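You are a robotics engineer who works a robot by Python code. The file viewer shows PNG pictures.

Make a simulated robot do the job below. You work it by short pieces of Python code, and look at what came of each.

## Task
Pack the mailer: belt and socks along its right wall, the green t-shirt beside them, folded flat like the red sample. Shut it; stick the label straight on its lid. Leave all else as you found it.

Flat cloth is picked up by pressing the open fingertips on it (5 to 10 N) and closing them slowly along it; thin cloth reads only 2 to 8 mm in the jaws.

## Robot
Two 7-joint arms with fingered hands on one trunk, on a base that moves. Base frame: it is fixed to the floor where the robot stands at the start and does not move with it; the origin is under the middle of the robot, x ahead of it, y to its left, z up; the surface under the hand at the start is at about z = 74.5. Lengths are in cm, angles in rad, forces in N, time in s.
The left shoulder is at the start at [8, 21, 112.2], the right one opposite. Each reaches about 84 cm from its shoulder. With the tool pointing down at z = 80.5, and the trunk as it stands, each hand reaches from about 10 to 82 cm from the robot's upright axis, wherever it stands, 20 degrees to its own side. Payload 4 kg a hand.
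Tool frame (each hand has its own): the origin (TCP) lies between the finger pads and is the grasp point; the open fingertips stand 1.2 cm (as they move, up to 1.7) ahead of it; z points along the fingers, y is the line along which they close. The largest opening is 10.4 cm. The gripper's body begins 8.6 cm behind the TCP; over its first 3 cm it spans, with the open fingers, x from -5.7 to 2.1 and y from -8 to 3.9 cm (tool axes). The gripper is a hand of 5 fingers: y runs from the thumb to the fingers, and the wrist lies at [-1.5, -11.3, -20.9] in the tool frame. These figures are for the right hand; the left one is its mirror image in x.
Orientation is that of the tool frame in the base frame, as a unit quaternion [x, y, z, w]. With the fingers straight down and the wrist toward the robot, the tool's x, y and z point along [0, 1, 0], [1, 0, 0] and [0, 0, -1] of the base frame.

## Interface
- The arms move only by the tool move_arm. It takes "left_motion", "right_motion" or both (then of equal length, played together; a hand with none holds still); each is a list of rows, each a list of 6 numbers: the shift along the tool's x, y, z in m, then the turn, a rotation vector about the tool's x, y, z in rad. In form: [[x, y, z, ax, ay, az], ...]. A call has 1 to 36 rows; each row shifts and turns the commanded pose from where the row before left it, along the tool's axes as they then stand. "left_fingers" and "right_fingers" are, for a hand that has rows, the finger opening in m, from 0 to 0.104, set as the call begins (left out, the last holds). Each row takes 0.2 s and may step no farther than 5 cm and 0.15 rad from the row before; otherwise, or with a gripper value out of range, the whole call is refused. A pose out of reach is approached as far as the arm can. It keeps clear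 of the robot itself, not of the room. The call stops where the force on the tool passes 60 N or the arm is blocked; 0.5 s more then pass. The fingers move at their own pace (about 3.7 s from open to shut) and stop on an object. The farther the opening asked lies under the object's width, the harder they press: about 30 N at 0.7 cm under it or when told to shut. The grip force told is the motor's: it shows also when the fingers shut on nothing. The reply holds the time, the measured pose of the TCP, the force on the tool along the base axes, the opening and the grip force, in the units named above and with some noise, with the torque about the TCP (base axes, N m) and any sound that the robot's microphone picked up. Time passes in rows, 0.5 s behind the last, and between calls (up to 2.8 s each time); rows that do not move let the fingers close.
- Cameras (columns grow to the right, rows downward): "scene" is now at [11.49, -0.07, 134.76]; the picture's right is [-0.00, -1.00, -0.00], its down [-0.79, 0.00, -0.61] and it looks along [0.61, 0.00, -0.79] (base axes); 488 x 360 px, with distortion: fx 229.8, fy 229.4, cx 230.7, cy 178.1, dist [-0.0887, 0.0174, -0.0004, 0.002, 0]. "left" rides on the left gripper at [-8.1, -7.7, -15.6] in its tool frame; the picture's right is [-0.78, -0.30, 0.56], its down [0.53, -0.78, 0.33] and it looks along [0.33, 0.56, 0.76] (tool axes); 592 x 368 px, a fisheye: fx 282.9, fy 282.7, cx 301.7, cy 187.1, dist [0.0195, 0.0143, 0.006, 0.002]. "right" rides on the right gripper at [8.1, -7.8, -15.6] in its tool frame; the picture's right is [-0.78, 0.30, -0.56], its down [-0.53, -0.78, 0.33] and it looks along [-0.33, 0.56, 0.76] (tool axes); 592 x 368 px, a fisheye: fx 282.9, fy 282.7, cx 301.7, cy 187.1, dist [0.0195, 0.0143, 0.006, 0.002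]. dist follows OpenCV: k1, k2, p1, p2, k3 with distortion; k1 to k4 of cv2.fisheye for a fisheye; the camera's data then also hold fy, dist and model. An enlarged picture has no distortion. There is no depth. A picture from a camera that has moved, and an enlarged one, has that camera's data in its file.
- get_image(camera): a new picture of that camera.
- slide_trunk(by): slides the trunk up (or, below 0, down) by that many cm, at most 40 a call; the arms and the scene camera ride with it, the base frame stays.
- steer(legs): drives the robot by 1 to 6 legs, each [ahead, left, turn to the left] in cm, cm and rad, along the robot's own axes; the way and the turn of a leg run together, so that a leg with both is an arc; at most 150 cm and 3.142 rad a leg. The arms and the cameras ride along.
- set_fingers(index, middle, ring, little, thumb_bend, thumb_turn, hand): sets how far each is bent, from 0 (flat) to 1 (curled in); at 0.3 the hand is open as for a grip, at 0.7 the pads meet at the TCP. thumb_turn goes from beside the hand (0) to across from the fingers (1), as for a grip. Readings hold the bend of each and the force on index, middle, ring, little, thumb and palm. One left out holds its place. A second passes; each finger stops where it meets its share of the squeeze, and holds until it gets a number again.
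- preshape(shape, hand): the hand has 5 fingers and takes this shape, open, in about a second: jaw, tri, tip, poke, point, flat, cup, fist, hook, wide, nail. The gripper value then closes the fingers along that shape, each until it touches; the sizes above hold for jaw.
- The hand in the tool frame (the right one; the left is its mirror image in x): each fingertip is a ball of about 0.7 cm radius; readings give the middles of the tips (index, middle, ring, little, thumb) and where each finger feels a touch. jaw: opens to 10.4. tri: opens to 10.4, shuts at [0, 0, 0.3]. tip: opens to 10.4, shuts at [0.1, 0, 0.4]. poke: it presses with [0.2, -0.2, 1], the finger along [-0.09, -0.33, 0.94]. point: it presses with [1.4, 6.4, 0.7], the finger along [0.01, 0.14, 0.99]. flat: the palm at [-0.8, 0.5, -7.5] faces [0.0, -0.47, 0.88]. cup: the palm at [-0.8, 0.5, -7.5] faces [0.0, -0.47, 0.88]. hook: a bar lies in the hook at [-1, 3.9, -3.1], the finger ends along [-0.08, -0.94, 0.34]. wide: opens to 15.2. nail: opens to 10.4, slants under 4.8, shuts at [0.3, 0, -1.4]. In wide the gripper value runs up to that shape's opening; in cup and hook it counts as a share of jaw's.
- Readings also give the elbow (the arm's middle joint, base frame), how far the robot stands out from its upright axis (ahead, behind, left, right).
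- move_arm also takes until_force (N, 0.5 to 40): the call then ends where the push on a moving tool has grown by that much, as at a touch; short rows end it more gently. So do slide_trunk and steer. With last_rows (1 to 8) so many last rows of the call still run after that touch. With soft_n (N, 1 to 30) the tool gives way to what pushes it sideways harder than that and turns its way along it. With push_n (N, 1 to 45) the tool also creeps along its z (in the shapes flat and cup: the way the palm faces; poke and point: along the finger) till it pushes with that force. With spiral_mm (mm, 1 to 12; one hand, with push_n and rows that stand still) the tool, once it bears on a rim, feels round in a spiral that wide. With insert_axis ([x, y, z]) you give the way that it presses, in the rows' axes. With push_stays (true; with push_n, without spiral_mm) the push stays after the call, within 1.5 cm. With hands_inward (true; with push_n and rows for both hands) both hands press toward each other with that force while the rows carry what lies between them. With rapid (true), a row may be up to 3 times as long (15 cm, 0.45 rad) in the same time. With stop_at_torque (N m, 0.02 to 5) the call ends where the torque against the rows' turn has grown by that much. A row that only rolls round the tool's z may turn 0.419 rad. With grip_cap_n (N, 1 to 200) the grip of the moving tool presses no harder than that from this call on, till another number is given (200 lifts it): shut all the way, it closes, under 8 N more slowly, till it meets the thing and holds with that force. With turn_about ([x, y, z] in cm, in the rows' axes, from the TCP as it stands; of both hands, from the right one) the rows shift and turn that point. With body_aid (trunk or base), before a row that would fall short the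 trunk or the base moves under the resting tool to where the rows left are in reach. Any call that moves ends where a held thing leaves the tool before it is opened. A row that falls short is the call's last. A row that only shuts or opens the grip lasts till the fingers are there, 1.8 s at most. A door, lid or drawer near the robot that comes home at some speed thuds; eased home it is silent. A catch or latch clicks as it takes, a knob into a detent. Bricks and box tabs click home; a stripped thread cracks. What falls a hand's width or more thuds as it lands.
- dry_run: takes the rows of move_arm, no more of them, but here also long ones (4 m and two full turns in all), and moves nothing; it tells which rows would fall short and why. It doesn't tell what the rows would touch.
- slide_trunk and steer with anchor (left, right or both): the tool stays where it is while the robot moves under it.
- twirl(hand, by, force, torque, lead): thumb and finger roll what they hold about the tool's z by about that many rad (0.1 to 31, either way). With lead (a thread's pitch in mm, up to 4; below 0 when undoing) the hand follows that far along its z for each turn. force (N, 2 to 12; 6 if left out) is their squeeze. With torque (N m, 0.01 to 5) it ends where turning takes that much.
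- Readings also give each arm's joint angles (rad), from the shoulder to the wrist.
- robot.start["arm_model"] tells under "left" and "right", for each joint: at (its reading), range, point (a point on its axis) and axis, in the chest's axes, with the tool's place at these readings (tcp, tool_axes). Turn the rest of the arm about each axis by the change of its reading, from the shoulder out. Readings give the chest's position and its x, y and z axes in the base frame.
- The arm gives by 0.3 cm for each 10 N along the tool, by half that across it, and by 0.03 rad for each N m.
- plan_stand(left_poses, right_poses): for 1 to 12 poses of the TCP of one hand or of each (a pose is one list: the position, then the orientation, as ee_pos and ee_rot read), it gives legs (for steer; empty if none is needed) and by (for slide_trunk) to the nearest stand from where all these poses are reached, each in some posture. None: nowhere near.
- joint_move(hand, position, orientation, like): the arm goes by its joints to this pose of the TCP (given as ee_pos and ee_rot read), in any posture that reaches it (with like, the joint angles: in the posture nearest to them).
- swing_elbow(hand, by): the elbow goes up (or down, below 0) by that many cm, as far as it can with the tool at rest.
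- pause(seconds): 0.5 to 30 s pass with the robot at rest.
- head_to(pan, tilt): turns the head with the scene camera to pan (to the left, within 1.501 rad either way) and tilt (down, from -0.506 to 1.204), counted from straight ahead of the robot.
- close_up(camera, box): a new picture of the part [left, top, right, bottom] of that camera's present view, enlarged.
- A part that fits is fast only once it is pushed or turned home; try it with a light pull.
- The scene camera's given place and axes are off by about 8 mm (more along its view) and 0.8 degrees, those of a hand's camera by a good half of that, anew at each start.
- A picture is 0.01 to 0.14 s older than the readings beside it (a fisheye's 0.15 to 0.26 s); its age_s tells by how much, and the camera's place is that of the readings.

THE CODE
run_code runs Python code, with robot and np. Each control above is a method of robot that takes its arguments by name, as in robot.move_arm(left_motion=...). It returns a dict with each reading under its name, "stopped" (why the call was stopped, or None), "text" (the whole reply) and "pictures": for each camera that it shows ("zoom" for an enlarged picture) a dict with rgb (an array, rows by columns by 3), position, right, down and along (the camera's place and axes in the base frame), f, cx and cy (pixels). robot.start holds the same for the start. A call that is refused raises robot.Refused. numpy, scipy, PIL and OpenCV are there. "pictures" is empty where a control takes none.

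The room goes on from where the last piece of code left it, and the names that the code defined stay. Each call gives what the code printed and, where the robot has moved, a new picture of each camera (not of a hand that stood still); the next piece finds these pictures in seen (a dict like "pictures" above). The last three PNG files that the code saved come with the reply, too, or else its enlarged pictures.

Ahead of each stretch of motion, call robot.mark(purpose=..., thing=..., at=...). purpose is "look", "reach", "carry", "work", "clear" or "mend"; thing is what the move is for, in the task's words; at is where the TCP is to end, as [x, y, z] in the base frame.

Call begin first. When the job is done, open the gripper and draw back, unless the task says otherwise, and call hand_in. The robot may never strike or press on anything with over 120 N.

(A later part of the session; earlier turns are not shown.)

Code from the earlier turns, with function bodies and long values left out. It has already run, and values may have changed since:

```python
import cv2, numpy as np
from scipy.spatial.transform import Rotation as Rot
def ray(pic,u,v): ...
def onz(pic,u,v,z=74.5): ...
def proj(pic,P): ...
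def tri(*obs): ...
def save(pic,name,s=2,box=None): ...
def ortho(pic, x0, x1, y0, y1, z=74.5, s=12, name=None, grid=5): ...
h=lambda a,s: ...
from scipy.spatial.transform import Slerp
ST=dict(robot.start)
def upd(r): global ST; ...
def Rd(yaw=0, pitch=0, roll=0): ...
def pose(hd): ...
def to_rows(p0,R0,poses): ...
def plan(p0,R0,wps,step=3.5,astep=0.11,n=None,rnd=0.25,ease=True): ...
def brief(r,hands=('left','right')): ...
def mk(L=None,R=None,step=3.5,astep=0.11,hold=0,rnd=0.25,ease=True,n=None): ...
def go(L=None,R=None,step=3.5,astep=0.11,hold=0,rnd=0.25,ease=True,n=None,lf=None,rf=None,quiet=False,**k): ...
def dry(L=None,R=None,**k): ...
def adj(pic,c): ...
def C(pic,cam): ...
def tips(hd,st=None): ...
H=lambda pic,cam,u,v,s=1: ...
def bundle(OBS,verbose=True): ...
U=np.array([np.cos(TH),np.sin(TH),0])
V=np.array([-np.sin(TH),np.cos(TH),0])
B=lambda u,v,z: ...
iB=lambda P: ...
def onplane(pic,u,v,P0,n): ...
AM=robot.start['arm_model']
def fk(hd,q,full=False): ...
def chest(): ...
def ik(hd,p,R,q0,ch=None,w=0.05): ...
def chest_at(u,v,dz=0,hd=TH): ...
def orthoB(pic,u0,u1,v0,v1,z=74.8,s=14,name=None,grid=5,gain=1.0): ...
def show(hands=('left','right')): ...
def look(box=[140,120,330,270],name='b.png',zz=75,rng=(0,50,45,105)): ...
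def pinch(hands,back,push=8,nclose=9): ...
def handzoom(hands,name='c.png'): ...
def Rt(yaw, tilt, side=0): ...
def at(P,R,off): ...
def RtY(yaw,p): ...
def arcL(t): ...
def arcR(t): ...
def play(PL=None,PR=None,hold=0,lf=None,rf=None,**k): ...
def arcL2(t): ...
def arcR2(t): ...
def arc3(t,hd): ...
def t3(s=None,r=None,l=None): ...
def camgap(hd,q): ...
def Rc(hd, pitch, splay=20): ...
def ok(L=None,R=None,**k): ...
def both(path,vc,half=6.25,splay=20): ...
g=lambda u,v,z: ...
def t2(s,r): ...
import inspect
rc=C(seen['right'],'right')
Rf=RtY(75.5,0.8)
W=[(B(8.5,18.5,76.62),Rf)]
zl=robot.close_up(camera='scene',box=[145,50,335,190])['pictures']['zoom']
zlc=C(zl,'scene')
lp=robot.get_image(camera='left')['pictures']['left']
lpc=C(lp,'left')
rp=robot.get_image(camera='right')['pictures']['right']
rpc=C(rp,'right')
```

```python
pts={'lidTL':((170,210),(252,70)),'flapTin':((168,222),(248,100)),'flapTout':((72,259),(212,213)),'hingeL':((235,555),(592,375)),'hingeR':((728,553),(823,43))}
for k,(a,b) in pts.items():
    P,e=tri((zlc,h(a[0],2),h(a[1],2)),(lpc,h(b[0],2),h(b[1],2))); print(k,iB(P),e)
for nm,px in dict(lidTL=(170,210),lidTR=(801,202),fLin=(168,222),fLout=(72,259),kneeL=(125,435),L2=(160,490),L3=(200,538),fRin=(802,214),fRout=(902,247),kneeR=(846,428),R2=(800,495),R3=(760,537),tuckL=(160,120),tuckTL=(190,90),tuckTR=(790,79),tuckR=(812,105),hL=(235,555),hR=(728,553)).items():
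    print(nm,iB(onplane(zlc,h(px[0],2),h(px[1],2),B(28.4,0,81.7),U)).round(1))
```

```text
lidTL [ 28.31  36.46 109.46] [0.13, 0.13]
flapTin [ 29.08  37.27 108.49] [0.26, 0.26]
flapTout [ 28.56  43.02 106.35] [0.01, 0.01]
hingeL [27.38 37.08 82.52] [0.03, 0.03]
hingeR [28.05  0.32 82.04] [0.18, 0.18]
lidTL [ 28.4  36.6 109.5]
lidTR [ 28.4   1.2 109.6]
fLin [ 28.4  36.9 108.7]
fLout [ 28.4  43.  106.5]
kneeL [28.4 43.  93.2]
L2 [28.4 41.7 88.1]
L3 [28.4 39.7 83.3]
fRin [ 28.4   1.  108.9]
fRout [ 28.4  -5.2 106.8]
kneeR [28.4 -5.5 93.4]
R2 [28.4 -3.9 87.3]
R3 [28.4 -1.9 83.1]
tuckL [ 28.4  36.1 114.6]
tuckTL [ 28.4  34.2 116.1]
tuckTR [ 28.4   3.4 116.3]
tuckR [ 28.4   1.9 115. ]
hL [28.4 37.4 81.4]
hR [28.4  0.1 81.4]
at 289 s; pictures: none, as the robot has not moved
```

```python
Z=np.array([0,0,1.])
HU,HZ=28.5,81.7
VC={'left':36.75,'right':1.1}
def Rlid(th): return Rot.from_rotvec(-V*np.radians(th))
def on(hd,a):
    sg=1 if hd=='left' else -1; a=np.radians(a)
    return sg*V*np.cos(a)-U*np.sin(a), U*np.cos(a)+sg*V*np.sin(a)
def Rflap(hd,a,g,th=0):
    o,n=on(hd,a); g=np.radians(g); z=-o*np.cos(g)-Z*np.sin(g)
    return Rlid(th)*Rot.from_matrix(np.column_stack([np.cross(n,z),n,z]))
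def Pflap(hd,phi,th=0,s=21.5,r=4.6):
    o,n=on(hd,phi); return B(HU,VC[hd],HZ)+Rlid(th).apply(s*Z+r*o)
def flap(hd,phi,a,g,th=0,back=0,s=21.5,r=4.6):
    R=Rflap(hd,a,g,th); return (at(Pflap(hd,phi,th,s,r),R,[0,0,0.4+back]),R)
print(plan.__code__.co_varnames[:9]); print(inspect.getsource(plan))
for hd in('left','right'):
    q=np.array(ST[hd+'_joint angles']); print(hd,q, np.array(AM[hd]['range']).round(2).tolist())
    sg=1 if hd=='left' else -1
    seq=[flap(hd,0,12,30,0,7),flap(hd,0,12,30),flap(hd,50,47,30),flap(hd,103,83,30),flap(hd,103,83,42,25),flap(hd,103,83,55,52)]
    if hd=='right': seq=[(B(8.4,18.5,86),Rf),(B(12,4,98),RtY(60,25))]+seq
    for p,R in seq:
        q,e,pts=ik(hd,p,R,q); print(iB(p).round(1),q.round(2),round(e,2),'elb',iB(pts[3]).round(0),'wr',iB(pts[5]).round(0),'gap',round(camgap(hd,q),1))
```

```text
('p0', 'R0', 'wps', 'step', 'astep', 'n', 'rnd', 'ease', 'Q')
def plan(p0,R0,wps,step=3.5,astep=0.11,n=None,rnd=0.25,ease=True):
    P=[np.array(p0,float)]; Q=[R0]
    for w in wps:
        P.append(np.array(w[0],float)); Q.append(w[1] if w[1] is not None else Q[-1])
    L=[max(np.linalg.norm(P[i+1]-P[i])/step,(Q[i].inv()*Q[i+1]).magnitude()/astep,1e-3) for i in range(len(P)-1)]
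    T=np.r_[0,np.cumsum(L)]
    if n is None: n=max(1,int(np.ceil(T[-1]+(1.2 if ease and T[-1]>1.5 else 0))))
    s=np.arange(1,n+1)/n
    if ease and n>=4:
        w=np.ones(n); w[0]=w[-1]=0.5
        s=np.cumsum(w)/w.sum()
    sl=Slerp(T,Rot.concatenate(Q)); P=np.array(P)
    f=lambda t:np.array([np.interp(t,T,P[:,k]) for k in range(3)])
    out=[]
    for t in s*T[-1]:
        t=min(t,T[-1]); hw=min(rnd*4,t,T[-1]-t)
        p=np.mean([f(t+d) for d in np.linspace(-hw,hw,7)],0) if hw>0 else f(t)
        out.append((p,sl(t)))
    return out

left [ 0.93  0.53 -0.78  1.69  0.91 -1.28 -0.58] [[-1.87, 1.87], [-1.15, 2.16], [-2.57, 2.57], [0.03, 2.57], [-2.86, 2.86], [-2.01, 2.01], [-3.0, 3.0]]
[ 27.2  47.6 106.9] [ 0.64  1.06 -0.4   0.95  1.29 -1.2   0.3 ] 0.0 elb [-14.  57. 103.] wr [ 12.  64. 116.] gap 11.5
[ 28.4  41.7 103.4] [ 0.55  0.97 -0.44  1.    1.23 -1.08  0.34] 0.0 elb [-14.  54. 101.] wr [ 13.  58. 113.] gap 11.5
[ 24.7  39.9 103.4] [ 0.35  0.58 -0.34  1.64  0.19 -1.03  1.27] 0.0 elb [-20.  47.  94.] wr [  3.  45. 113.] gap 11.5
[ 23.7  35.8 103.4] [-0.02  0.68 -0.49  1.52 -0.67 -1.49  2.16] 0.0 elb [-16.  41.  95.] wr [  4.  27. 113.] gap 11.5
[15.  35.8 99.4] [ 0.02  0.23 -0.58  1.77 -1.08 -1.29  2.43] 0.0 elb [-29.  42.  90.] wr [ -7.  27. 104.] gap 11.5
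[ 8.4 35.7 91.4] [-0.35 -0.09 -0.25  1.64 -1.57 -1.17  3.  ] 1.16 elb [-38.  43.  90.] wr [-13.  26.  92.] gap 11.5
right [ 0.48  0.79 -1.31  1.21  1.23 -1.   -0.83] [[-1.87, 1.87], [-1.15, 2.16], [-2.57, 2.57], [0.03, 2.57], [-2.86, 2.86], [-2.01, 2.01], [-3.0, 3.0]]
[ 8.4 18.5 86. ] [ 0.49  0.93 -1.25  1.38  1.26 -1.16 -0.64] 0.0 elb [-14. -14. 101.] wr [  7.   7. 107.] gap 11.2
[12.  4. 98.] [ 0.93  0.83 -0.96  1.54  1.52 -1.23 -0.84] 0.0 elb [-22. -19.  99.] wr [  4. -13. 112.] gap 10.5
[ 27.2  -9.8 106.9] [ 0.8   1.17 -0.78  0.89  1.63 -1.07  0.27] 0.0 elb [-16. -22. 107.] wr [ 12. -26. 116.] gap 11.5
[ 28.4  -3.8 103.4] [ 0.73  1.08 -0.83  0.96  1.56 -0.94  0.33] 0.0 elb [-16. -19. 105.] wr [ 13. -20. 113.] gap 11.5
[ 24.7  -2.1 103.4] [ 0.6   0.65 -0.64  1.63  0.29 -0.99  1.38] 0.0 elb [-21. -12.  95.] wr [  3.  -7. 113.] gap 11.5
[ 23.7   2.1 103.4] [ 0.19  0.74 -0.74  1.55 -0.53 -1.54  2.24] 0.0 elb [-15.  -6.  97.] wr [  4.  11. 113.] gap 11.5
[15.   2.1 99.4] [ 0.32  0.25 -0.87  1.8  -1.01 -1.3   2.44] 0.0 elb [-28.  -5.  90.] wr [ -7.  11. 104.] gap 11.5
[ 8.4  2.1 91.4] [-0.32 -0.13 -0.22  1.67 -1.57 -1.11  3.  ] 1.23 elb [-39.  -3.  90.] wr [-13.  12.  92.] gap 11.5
at 289 s; pictures: none, as the robot has not moved
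```

```python
def flap2(hd,phi,th,yaw,pd,roll=0,back=0,s=23,r=4.4):
    # hand pointing forward, pitched down by pd, turned inward by yaw (90 = straight inward), roll about its z
    sg=1 if hd=='left' else -1
    R=Rflap(hd,90-yaw,pd)*Rot.from_rotvec([0,0,np.radians(roll)*sg])
    n=Rlid(th).apply(on(hd,phi)[1]); mis=np.degrees(np.arccos(R.as_matrix()[:,1]@n))
    return (at(Pflap(hd,phi,th,s,r),R,[0,0,0.4+back]),R),mis
def drys(L,R):
    kw={}
    if L: kw['left_motion']=to_rows(*pose('left'),L)
    if R: kw['right_motion']=to_rows(*pose('right'),R)
    return robot.dry_run(**kw)['text']
for (pdE,thE,yawE,rl) in [(20,45,10,0),(20,45,10,10),(20,45,10,-10),(25,42,8,0),(15,45,12,0)]:
    S={}
    for hd in('left','right'):
        sq=[flap2(hd,0,0,78,32,back=7),flap2(hd,0,0,78,32),flap2(hd,35,0,55,32),flap2(hd,70,0,30,32),flap2(hd,103,5,yawE-2,32),flap2(hd,103,25,yawE-1,27,rl/2),flap2(hd,103,thE,yawE,pdE,rl)]
        S[hd]=[x[0] for x in sq]; mis=[round(x[1]) for x in sq]
    S['right']=[(B(8.4,18.5,86),Rf),(B(12,4,98),RtY(60,25))]+S['right']
    S['left']=[pose('left'),(B(16,47,99),RtY(-55,35))]+S['left']
    print((pdE,thE,yawE,rl),mis,drys(S['left'],S['right'])[:400])
    for hd in('left','right'):
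        q=np.array(ST[hd+'_joint angles'])
        for p,R in S[hd]: q,e,pts=ik(hd,p,R,q)
        print('   ',hd,q.round(2),round(e,2),'elb',iB(pts[3]).round(0),'wr',iB(pts[5]).round(0))
```

```text
code102:5: RuntimeWarning: invalid value encountered in arccos
  n=Rlid(th).apply(on(hd,phi)[1]); mis=np.degrees(np.arccos(R.as_matrix()[:,1]@n))
Traceback (most recent call last):
  File "code102", line 16, in <module>
    S[hd]=[x[0] for x in sq]; mis=[round(x[1]) for x in sq]
                                   ~~~~~^^^^^^
ValueError: cannot convert float NaN to integer
at 289 s; pictures: none, as the robot has not moved
```

```python
def flap2(hd,phi,th,yaw,pd,roll=0,back=0,s=23,r=4.4):
    sg=1 if hd=='left' else -1
    R=Rflap(hd,90-yaw,pd)*Rot.from_rotvec([0,0,np.radians(roll)*sg])
    n=Rlid(th).apply(on(hd,phi)[1]); mis=np.degrees(np.arccos(np.clip(R.as_matrix()[:,1]@n,-1,1)))
    return (at(Pflap(hd,phi,th,s,r),R,[0,0,0.4+back]),R),mis
for (pdE,thE,yawE,rl) in [(20,45,10,0),(20,45,10,10),(20,45,10,-10),(25,42,8,0),(15,45,12,0)]:
    S={}
    for hd in('left','right'):
        sq=[flap2(hd,0,0,78,32,back=7),flap2(hd,0,0,78,32),flap2(hd,35,0,55,32),flap2(hd,70,0,30,32),flap2(hd,103,5,yawE-2,32),flap2(hd,103,25,yawE-1,27,rl/2),flap2(hd,103,thE,yawE,pdE,rl)]
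        S[hd]=[x[0] for x in sq]; mis=[round(x[1]) for x in sq]
    S['right']=[(B(8.4,18.5,86),Rf),(B(12,4,98),RtY(60,25))]+S['right']
    S['left']=[pose('left'),(B(16,47,99),RtY(-55,35))]+S['left']
    print((pdE,thE,yawE,rl),mis,drys(S['left'],S['right'])[:400])
    for hd in('left','right'):
        q=np.array(ST[hd+'_joint angles'])
        for p,R in S[hd]: q,e,pts=ik(hd,p,R,q)
        print('   ',hd,q.round(2),round(e,2),'elb',iB(pts[3]).round(0),'wr',iB(pts[5]).round(0))
```

```text
(20, 45, 10, 0) [12, 12, 0, 10, 21, 21, 21] every row is in reach
left fingertips at the last pose, as now bent (base frame): [[67.1, 20.7, 95.0], [61.3, 20.2, 95.9], [60.0, 20.5, 94.6], [59.0, 20.8, 93.9], [65.2, 16.5, 95.0]]
right fingertips at the last pose, as now bent (base frame): [[59.4, -19.2, 95.3], [58.6, -20.0, 93.8], [57.8, -20.1, 92.4], [55.4, -19.7, 91.5], [59.4, -8.6, 94.9]]
    left [ 0.06 -0.06 -0.58  1.93 -1.14 -1.15  2.44] 0.0 elb [-38.  42.  90.] wr [-13.  28. 101.]
    right [ 0.38 -0.12 -0.8   1.95 -1.13 -1.04  2.38] 0.0 elb [-39.  -1.  90.] wr [-13.  10. 101.]
(20, 45, 10, 10) [12, 12, 0, 10, 21, 25, 29] every row is in reach
left fingertips at the last pose, as now bent (base frame): [[67.2, 20.6, 95.4], [61.4, 20.4, 95.8], [60.1, 20.9, 94.6], [59.2, 21.4, 93.8], [65.1, 16.6, 94.6]]
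right fingertips at the last pose, as now bent (base frame): [[59.6, -19.0, 96.2], [59.0, -20.1, 94.7], [58.2, -20.4, 93.4], [55.7, -20.3, 92.5], [58.9, -8.6, 94.1]]
    left [ 0.06 -0.12 -0.55  1.91 -1.27 -1.02  2.4 ] 0.0 elb [-39.  42.  90.] wr [-14.  29.  99.]
    right [ 0.38 -0.19 -0.74  1.93 -1.27 -0.88  2.35] 0.0 elb [-41.   0.  91.] wr [-14.   9.  99.]
(20, 45, 10, -10) [12, 12, 0, 10, 21, 19, 16] every row is in reach
left fingertips at the last pose, as now bent (base frame): [[66.9, 20.8, 94.7], [61.3, 20.1, 95.9], [59.9, 20.0, 94.8], [58.8, 20.2, 94.0], [65.3, 16.5, 95.4]]
right fingertips at the last pose, as now bent (base frame): [[59.1, -19.1, 94.5], [58.3, -19.7, 92.8], [57.5, -19.5, 91.4], [55.1, -18.8, 90.7], [59.6, -8.7, 95.9]]
    left [ 0.05  0.   -0.59  1.95 -1.   -1.28  2.49] 0.0 elb [-36.  42.  90.] wr [-12.  28. 103.]
    right [ 0.39 -0.05 -0.84  1.98 -0.99 -1.2   2.44] 0.0 elb [-37.  -2.  90.] wr [-12.  10. 103.]
(25, 42, 8, 0) [12, 12, 0, 10, 19, 20, 20] every row is in reach
left fingertips at the last pose, as now bent (base frame): [[67.7, 20.6, 96.0], [62.1, 19.9, 97.3], [60.7, 20.1, 96.2], [59.6, 20.4, 95.5], [66.0, 16.3, 96.0]]
right fingertips at the last pose, as now bent (base frame): [[59.9, -19.2, 96.2], [59.1, -20.1, 94.8], [58.1, -20.1, 93.5], [55.6, -19.7, 92.9], [60.2, -8.7, 95.8]]
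    left [ 0.07  0.07 -0.64  1.93 -1.03 -1.34  2.32] 0.0 elb [-34.  42.  90.] wr [-11.  27. 104.]
    right [ 0.45  0.04 -0.95  1.96 -1.   -1.29  2.29] 0.0 elb [-35.  -3.  90.] wr [-11.  11. 104.]
(15, 45, 12, 0) [12, 12, 0, 10, 23, 23, 23] every row is in reach
left fingertips at the last pose, as now bent (base frame): [[67.1, 20.7, 95.0], [61.3, 20.4, 95.4], [60.1, 20.6, 94.1], [59.2, 20.9, 93.2], [65.1, 16.5, 95.0]]
right fingertips at the last pose, as now bent (base frame): [[59.5, -19.1, 95.3], [59.0, -20.0, 93.7], [58.2, -20.1, 92.3], [55.9, -19.8, 91.2], [59.2, -8.6, 94.9]]
    left [ 0.06 -0.13 -0.53  1.91 -1.22 -1.    2.56] 0.0 elb [-40.  42.  90.] wr [-14.  29.  99.]
    right [ 0.36 -0.2  -0.71  1.94 -1.22 -0.87  2.5 ] 0.0 elb [-41.   0.  91.] wr [-14.   9.  99.]
at 297 s; pictures: scene
```

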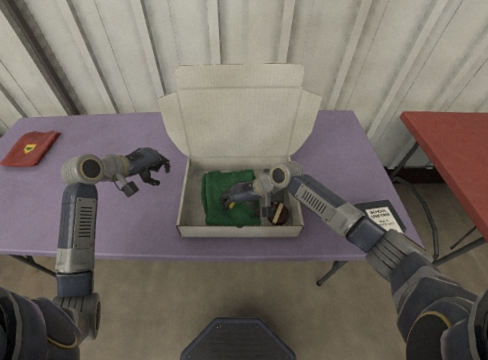

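```python
AL=flap2('left',0,0,78,32,back=8)[0]; AR=flap2('right',0,0,78,32,back=8)[0]
WR=[(B(8.4,18.5,81),Rf),(B(8.6,16.5,88),Rf),(B(11,3,98),RtY(60,25)),(B(18,-9.5,105),Slerp([0,1],Rot.concatenate([RtY(60,25),AR[1]]))(0.6)),AR]
WL=[(B(16,49.5,100),Slerp([0,1],Rot.concatenate([pose('left')[1],AL[1]]))(0.5)),AL]
robot.mark(purpose='reach',thing="the mailer's side flaps",at=flap2('right',0,0,78,32)[0][0].tolist())
print(iB(AL[0]),iB(AR[0]))
if ok(L=WL,R=WR):
    r=go(L=WL,R=WR,lf=5,quiet=True); print(r['stopped'])
    r=upd(robot.preshape(shape='tip',hand='right')); show()
sc=look(box=[170,150,310,250],rng=(-3,32,-3,41),zz=76.5)
```

```text
[ 27.02  48.12 109.15] [ 27.02 -10.27 109.15]
None
left tcp [ 27.09  48.03 109.13] tips [[30.3, 48.4, 108.8], [25.8, 52.4, 110.9], [23.9, 47.1, 109.1]] elb [-13.68  57.15 104.7 ] w 4.99 ff [0.0, 0.0, 0.0, 0.0, 0.0, 0.0] F [-2.9, -1.6, 0.7]
right tcp [ 27.02 -10.12 109.02] tips [[32.8, -11.2, 108.9], [25.9, -14.0, 110.5], [21.1, -8.7, 108.9]] elb [-16.13 -22.7  108.2 ] w 9.69 ff [0.1, 0.0, 0.0, 0.0, 0.1, 0.0] F [2.1, 1.0, -4.3]
at 304 s; pictures: scene, right, left, b.png, a.png
```

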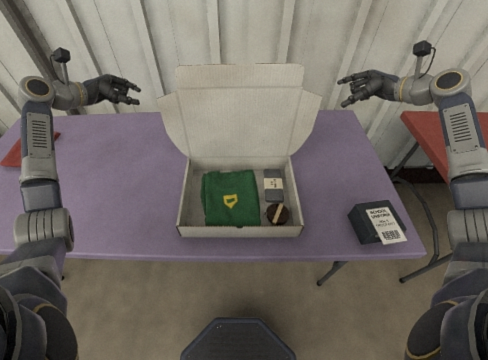

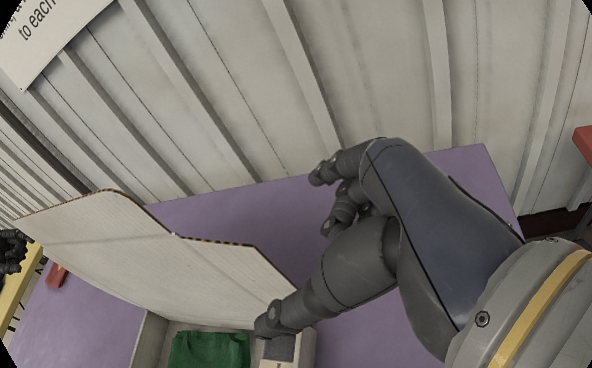

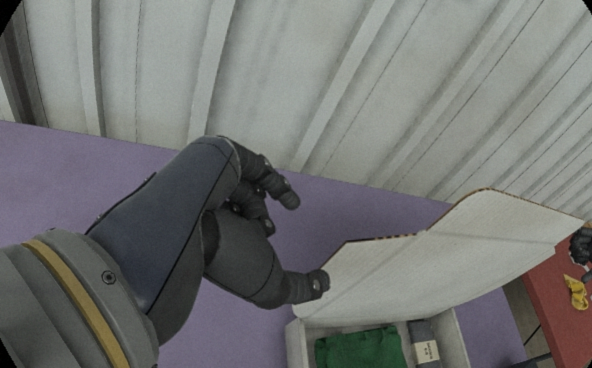

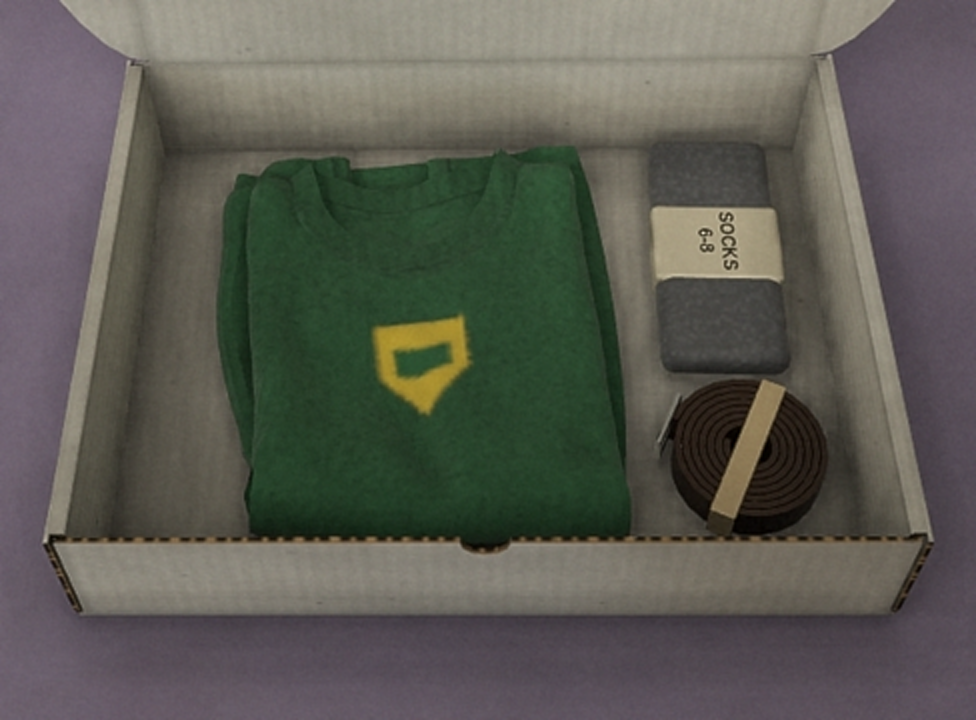

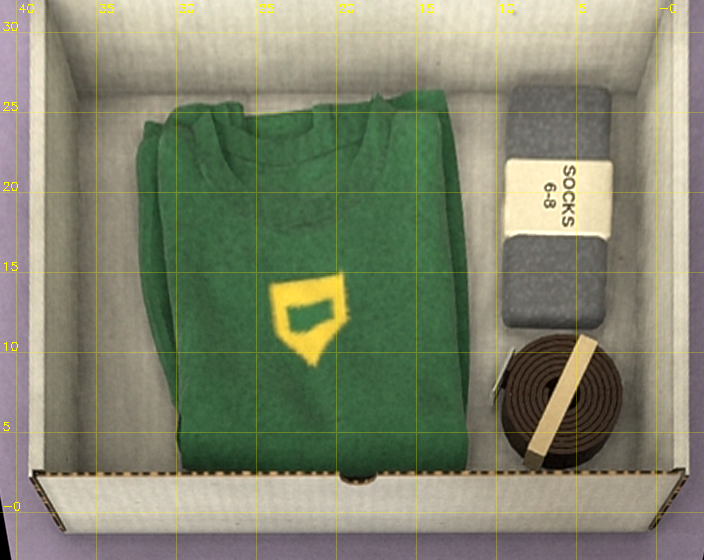

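```python
zr=robot.close_up(camera='right',box=[140,190,320,320])['pictures']['zoom']; save(zr,'a.png',2); zrc=C(zr,'right')
zlf=robot.close_up(camera='left',box=[280,190,460,320])['pictures']['zoom']; save(zlf,'b.png',2); zlfc=C(zlf,'left')
zlab=robot.close_up(camera='scene',box=[335,185,425,255])['pictures']['zoom']; save(zlab,'c.png',2); zlabc=C(zlab,'scene')
print(zr['rgb'].shape,zlf['rgb'].shape,zlab['rgb'].shape)
```

```text
(592, 592, 3) (592, 592, 3) (360, 488, 3)
at 307 s; pictures: a.png, b.png, c.png
```

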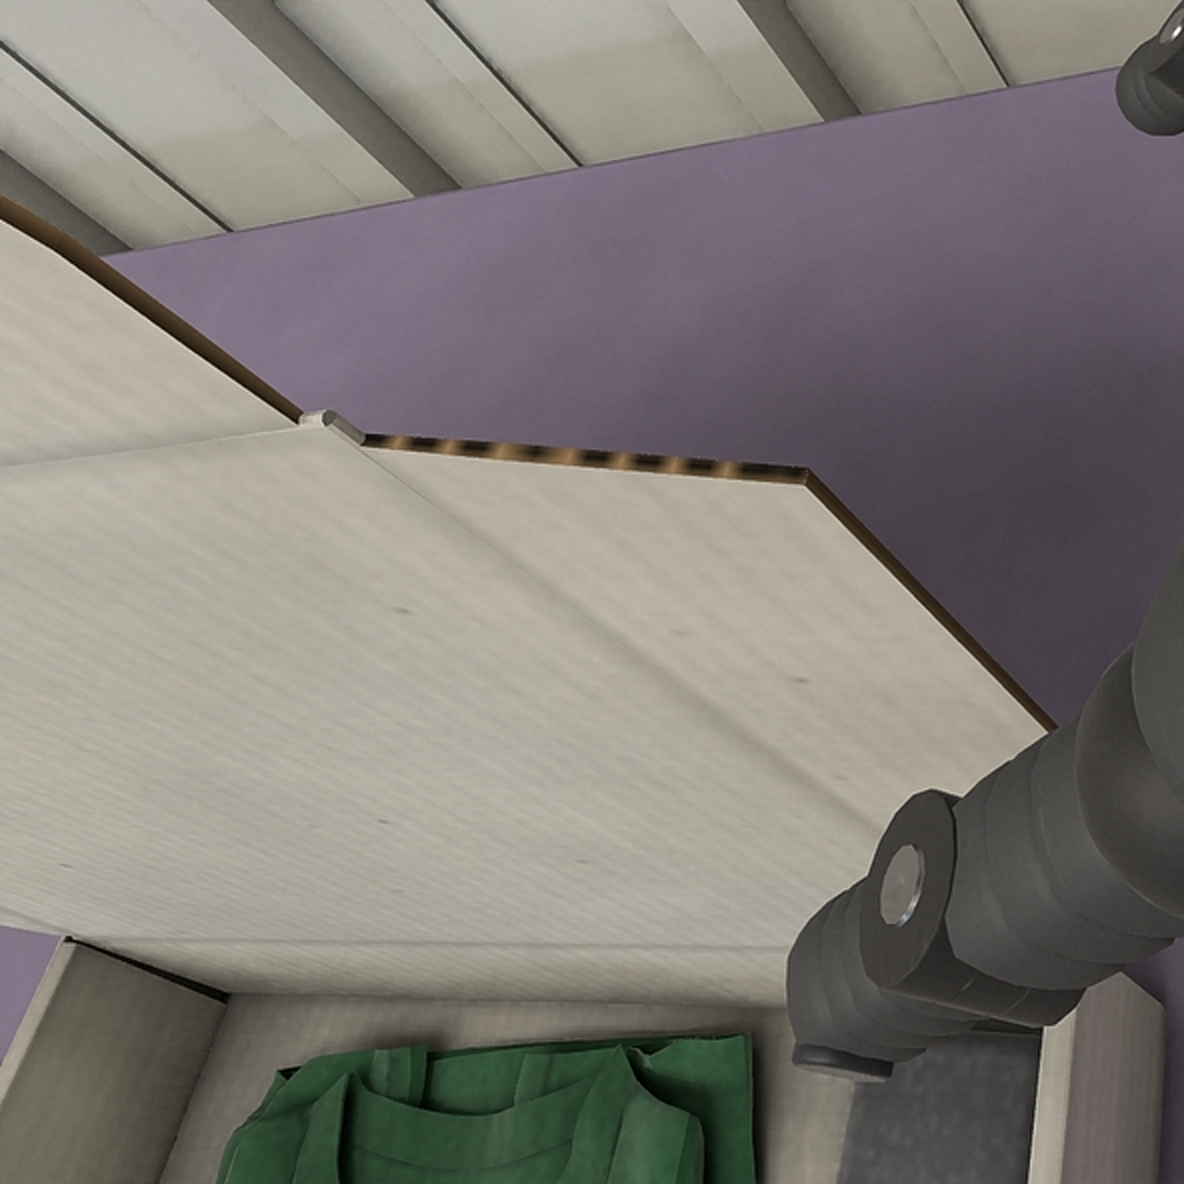

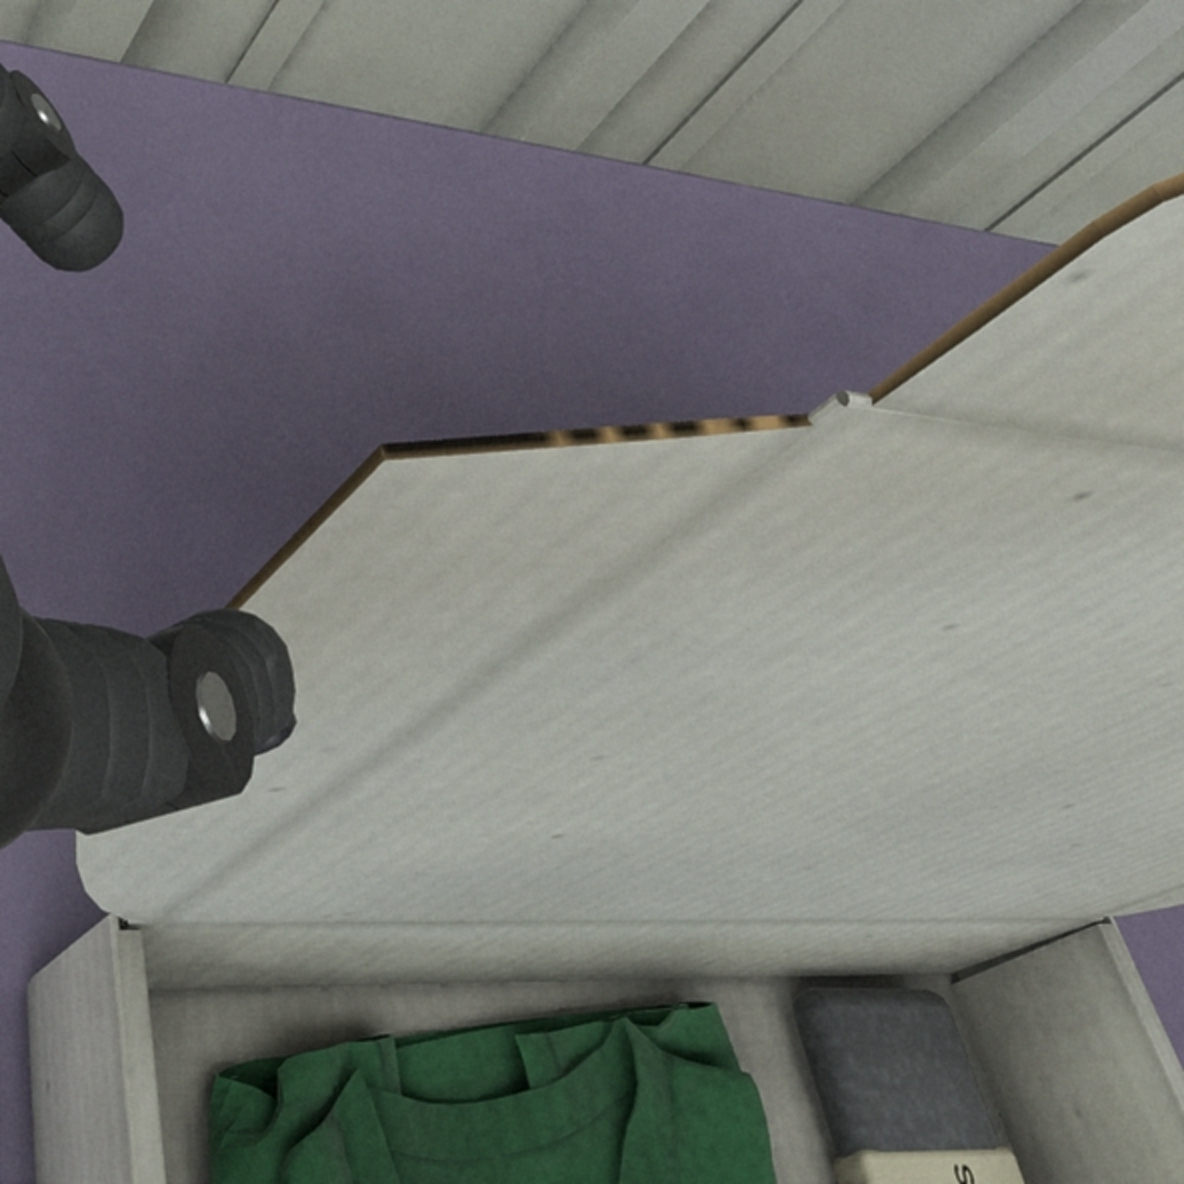

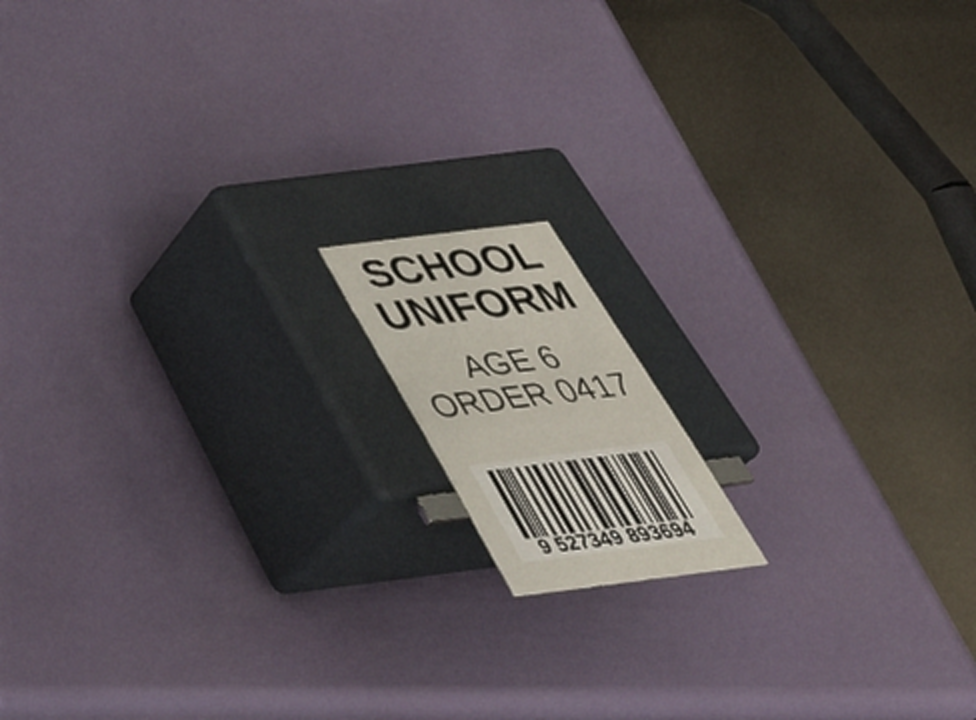

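```python
H=lambda pic,p:(pic,h(p[0],2),h(p[1],2))
for k,obs in dict(R_out=[(zlc,(902,247)),(zrc,(806,482))],R_lid=[(zlc,(801,202)),(zrc,(325,420))],R_in=[(zlc,(802,214)),(zrc,(366,444))],
                  L_out=[(zlc,(72,259)),(zlfc,(385,457))],L_lid=[(zlc,(170,210)),(zlfc,(846,402))],L_in=[(zlc,(168,222)),(zlfc,(812,424))]).items():
    P,e=tri(*[H(*o) for o in obs]); print(k,iB(P),e)
print('left crease low',iB(onplane(*H(zlfc,(165,920)),B(28.4,0,81.7),U)),'wall inner top',iB(onz(*H(zlfc,(140,930)),81.7)),iB(onz(*H(zlfc,(165,1180)),81.7)),'outer',iB(onz(*H(zlfc,(113,915)),81.7)),iB(onz(*H(zlfc,(128,1180)),81.7)))
print('right wall inner top',iB(onz(*H(zrc,(1042,1030)),81.7)),iB(onz(*H(zrc,(1030,1180)),81.7)),'outer',iB(onz(*H(zrc,(1075,1020)),81.7)),iB(onz(*H(zrc,(1066,1180)),81.7)))
for px in [(318,248),(550,221),(768,564),(513,597)]:
    print([iB(onz(*H(zlabc,px),z)).round(2).tolist() for z in(81.5,82.06)])
```

```text
R_out [ 28.3   -5.24 106.76] [0.09, 0.09]
R_lid [ 28.35   1.25 109.64] [0.0, 0.0]
R_in [ 28.31   1.04 108.95] [0.01, 0.01]
L_out [ 28.32  42.82 106.71] [0.19, 0.19]
L_lid [ 28.34  36.51 109.69] [0.16, 0.16]
L_in [ 28.25  36.71 109.07] [0.21, 0.21]
left crease low [28.4  35.9  82.16] wall inner top [28.27 36.47 81.7 ] [22.53 36.44 81.7 ] outer [28.65 37.22 81.7 ] [22.58 37.43 81.7 ]
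right wall inner top [26.19  0.69 81.7 ] [22.9   0.63 81.7 ] outer [26.45 -0.21 81.7 ] [22.95 -0.33 81.7 ]
[[5.22, -20.97, 81.5], [4.9, -20.6, 82.06]]
[[6.22, -28.73, 81.5], [5.88, -28.29, 82.06]]
[[-5.26, -30.09, 81.5], [-5.49, -29.63, 82.06]]
[[-6.26, -22.37, 81.5], [-6.48, -21.98, 82.06]]
at 307 s; pictures: none, as the robot has not moved
```

```python
HU=28.43; VC={'left':36.4,'right':1.22}
SS,RR=22.8,4.5
F2=lambda hd,phi,th,yaw,pd,roll=0,back=0: flap2(hd,phi,th,yaw,pd,roll,back,SS,RR)[0]
WL=[F2('left',0,0,78,32,back=4),F2('left',0,0,78,32)]; WR=[F2('right',0,0,78,32,back=4),F2('right',0,0,78,32)]
if ok(L=WL,R=WR,step=1.2):
    r=go(L=WL,R=WR,step=1.2,lf=3,rf=3,quiet=True); print(r['stopped']); show()
    r=upd(robot.move_arm(left_motion=[[0]*6]*2,right_motion=[[0]*6]*2,left_fingers=0,right_fingers=0,grip_cap_n=8)); brief(r); show()
handzoom(['left','right'])
```

```text
None
left tcp [ 28.32  41.26 104.63] tips [[30.5, 41.4, 104.4], [27.0, 45.6, 106.4], [26.1, 40.5, 104.4]] elb [-13.82  53.96 101.6 ] w 2.78 ff [0.0, 0.0, 0.0, 0.1, 0.0, 0.1] F [-2.8, 1.2, 2.3]
right tcp [ 28.39  -3.59 104.63] tips [[30.6, -3.7, 104.4], [27.1, -7.8, 106.5], [26.1, -2.9, 104.5]] elb [-15.57 -20.54 105.6 ] w 2.81 ff [0.1, 0.0, 0.1, 0.0, 0.0, 0.1] F [4.2, -3.7, -2.9]
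t 314.0 stopped: None
  left p [ 86.13  20.05 104.67] y [ 1. -0. -0.] z [-0.   -0.85 -0.53] F [-2.0, 1.7, 2.2] w 0.0 g 8.2 ff [9.2, 0.1, 0.0, 0.0, 9.6, 0.0] elb [47.6, 41.3, 101.7]
  right p [ 76.82 -23.79 104.62] y [ 0.91 -0.41  0.  ] z [ 0.34  0.77 -0.54] F [4.2, -3.5, -2.9] w 0.0 g 8.0 ff [6.8, 0.1, 0.1, 0.0, 6.9, 0.0] elb [30.3, -31.2, 105.6]
  >> left_mean force: [-2.03, 1.47, 2.46]
  >> right_mean force: [4.07, -3.48, -2.88]
left tcp [ 28.38  41.2  104.67] tips [[28.8, 40.8, 104.5], [26.9, 46.3, 106.9], [27.5, 40.8, 104.6]] elb [-13.72  53.98 101.7 ] w 0.0 ff [9.2, 0.1, 0.0, 0.0, 9.6, 0.0] F [-2.0, 1.7, 2.2]
right tcp [ 28.39  -3.62 104.62] tips [[28.9, -3.3, 104.6], [27.0, -8.7, 107.0], [27.6, -3.1, 104.5]] elb [-15.57 -20.54 105.6 ] w 0.0 ff [6.8, 0.1, 0.1, 0.0, 6.9, 0.0] F [4.2, -3.5, -2.9]
at 314 s; pictures: scene, right, left, c.png
```

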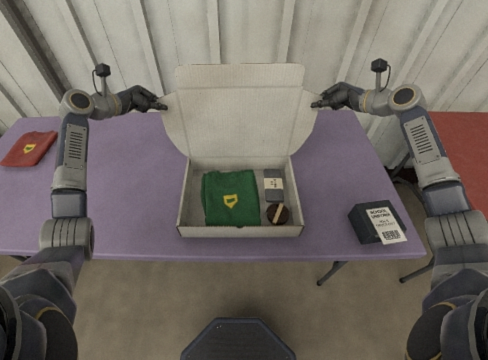

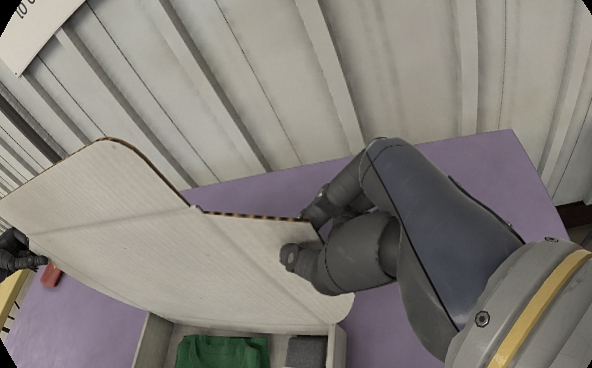

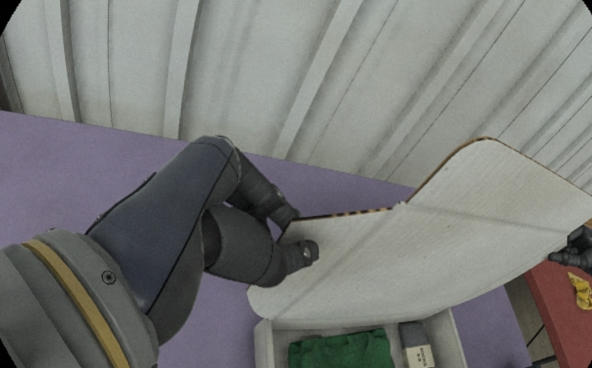

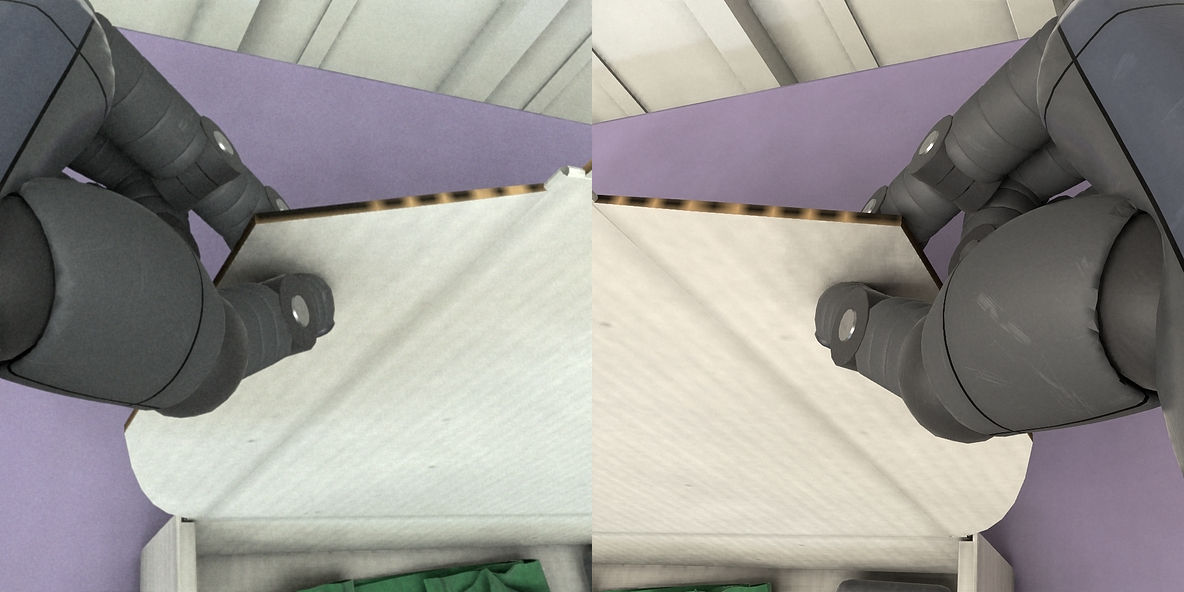

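```python
aphi=lambda ph: float(np.interp(ph,[0,20,100],[12,32,82]))
def foldpath(phis,ths=None,pds=None,rls=None):
    n=len(phis); ths=ths if ths is not None else [0]*n; pds=pds if pds is not None else [32]*n; rls=rls if rls is not None else [0]*n
    return [[F2(hd,ph,th,90-aphi(ph),pd,rl) for ph,th,pd,rl in zip(phis,ths,pds,rls)] for hd in('left','right')]
PL,PR=foldpath([3,8,14,20,27,34,41,48,55])
robot.mark(purpose='work',thing="the mailer's side flaps",at=F2('right',100,0,8,32)[0].tolist())
t=drys(PL,PR); print(t[:60])
if t.startswith('every row'):
    r=play(PL,PR); show()
handzoom(['left','right'])
```

```text
every row is in reach
left fingertips at the last pose, as n
stopped None []
left tcp [ 24.42  39.71 104.87] tips [[25.0, 39.9, 104.7], [19.9, 42.7, 107.1], [24.2, 38.9, 104.7]] elb [-19.05  48.24  94.6 ] w 0.0 ff [12.9, 0.0, 0.1, 0.1, 7.6, 0.1] F [-5.3, 6.6, 1.3]
right tcp [ 24.45  -1.98 104.9 ] tips [[25.3, -2.3, 104.7], [19.9, -5.0, 107.3], [24.2, -1.4, 104.8]] elb [-19.15 -18.13  99.6 ] w 0.0 ff [10.2, 0.1, 0.0, 0.1, 5.4, 0.1] F [2.1, -8.2, -5.5]
at 316 s; pictures: scene, right, left, c.png
```

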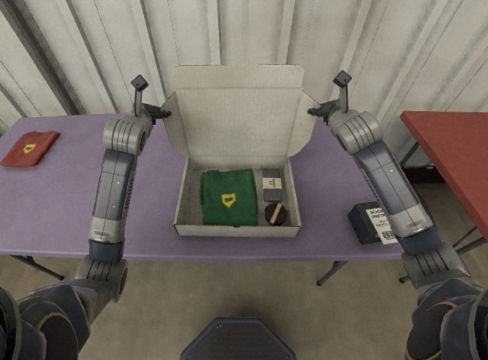

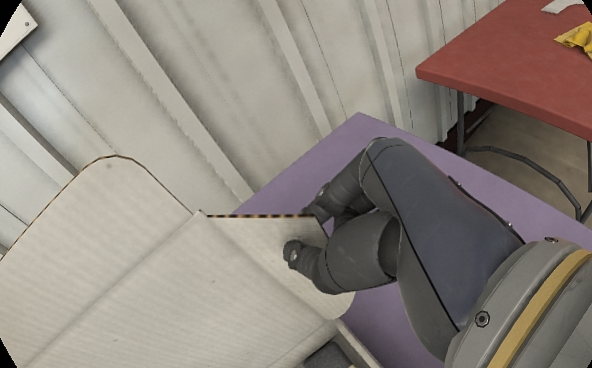

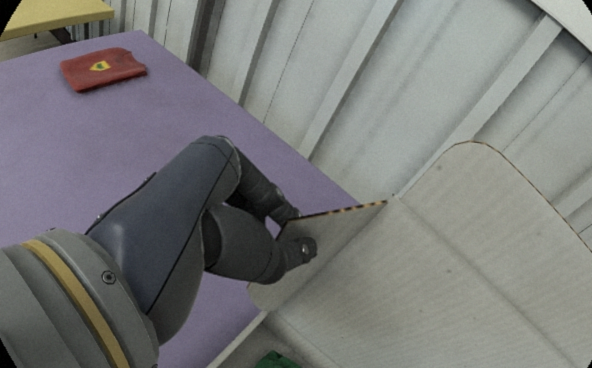

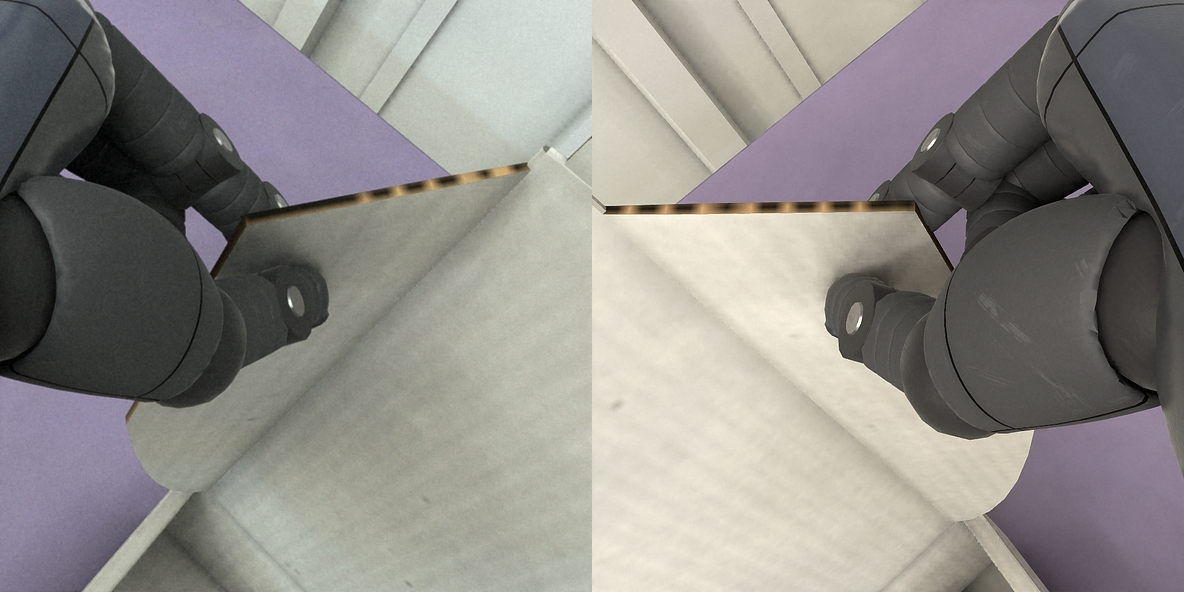

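```python
zl=robot.close_up(camera='scene',box=[145,50,335,250])['pictures']['zoom']; save(zl,'a.png',2.5); zlc=C(zl,'scene')
zr=robot.close_up(camera='right',box=[170,180,370,368])['pictures']['zoom']; zrc=C(zr,'right')
zlf=robot.close_up(camera='left',box=[230,170,430,358])['pictures']['zoom']; zlfc=C(zlf,'left')
save(zr,'b.png',2); save(zlf,'c.png',2); print(zl['rgb'].shape)
```

```text
(360, 488, 3)
at 316 s; pictures: a.png, b.png, c.png
```

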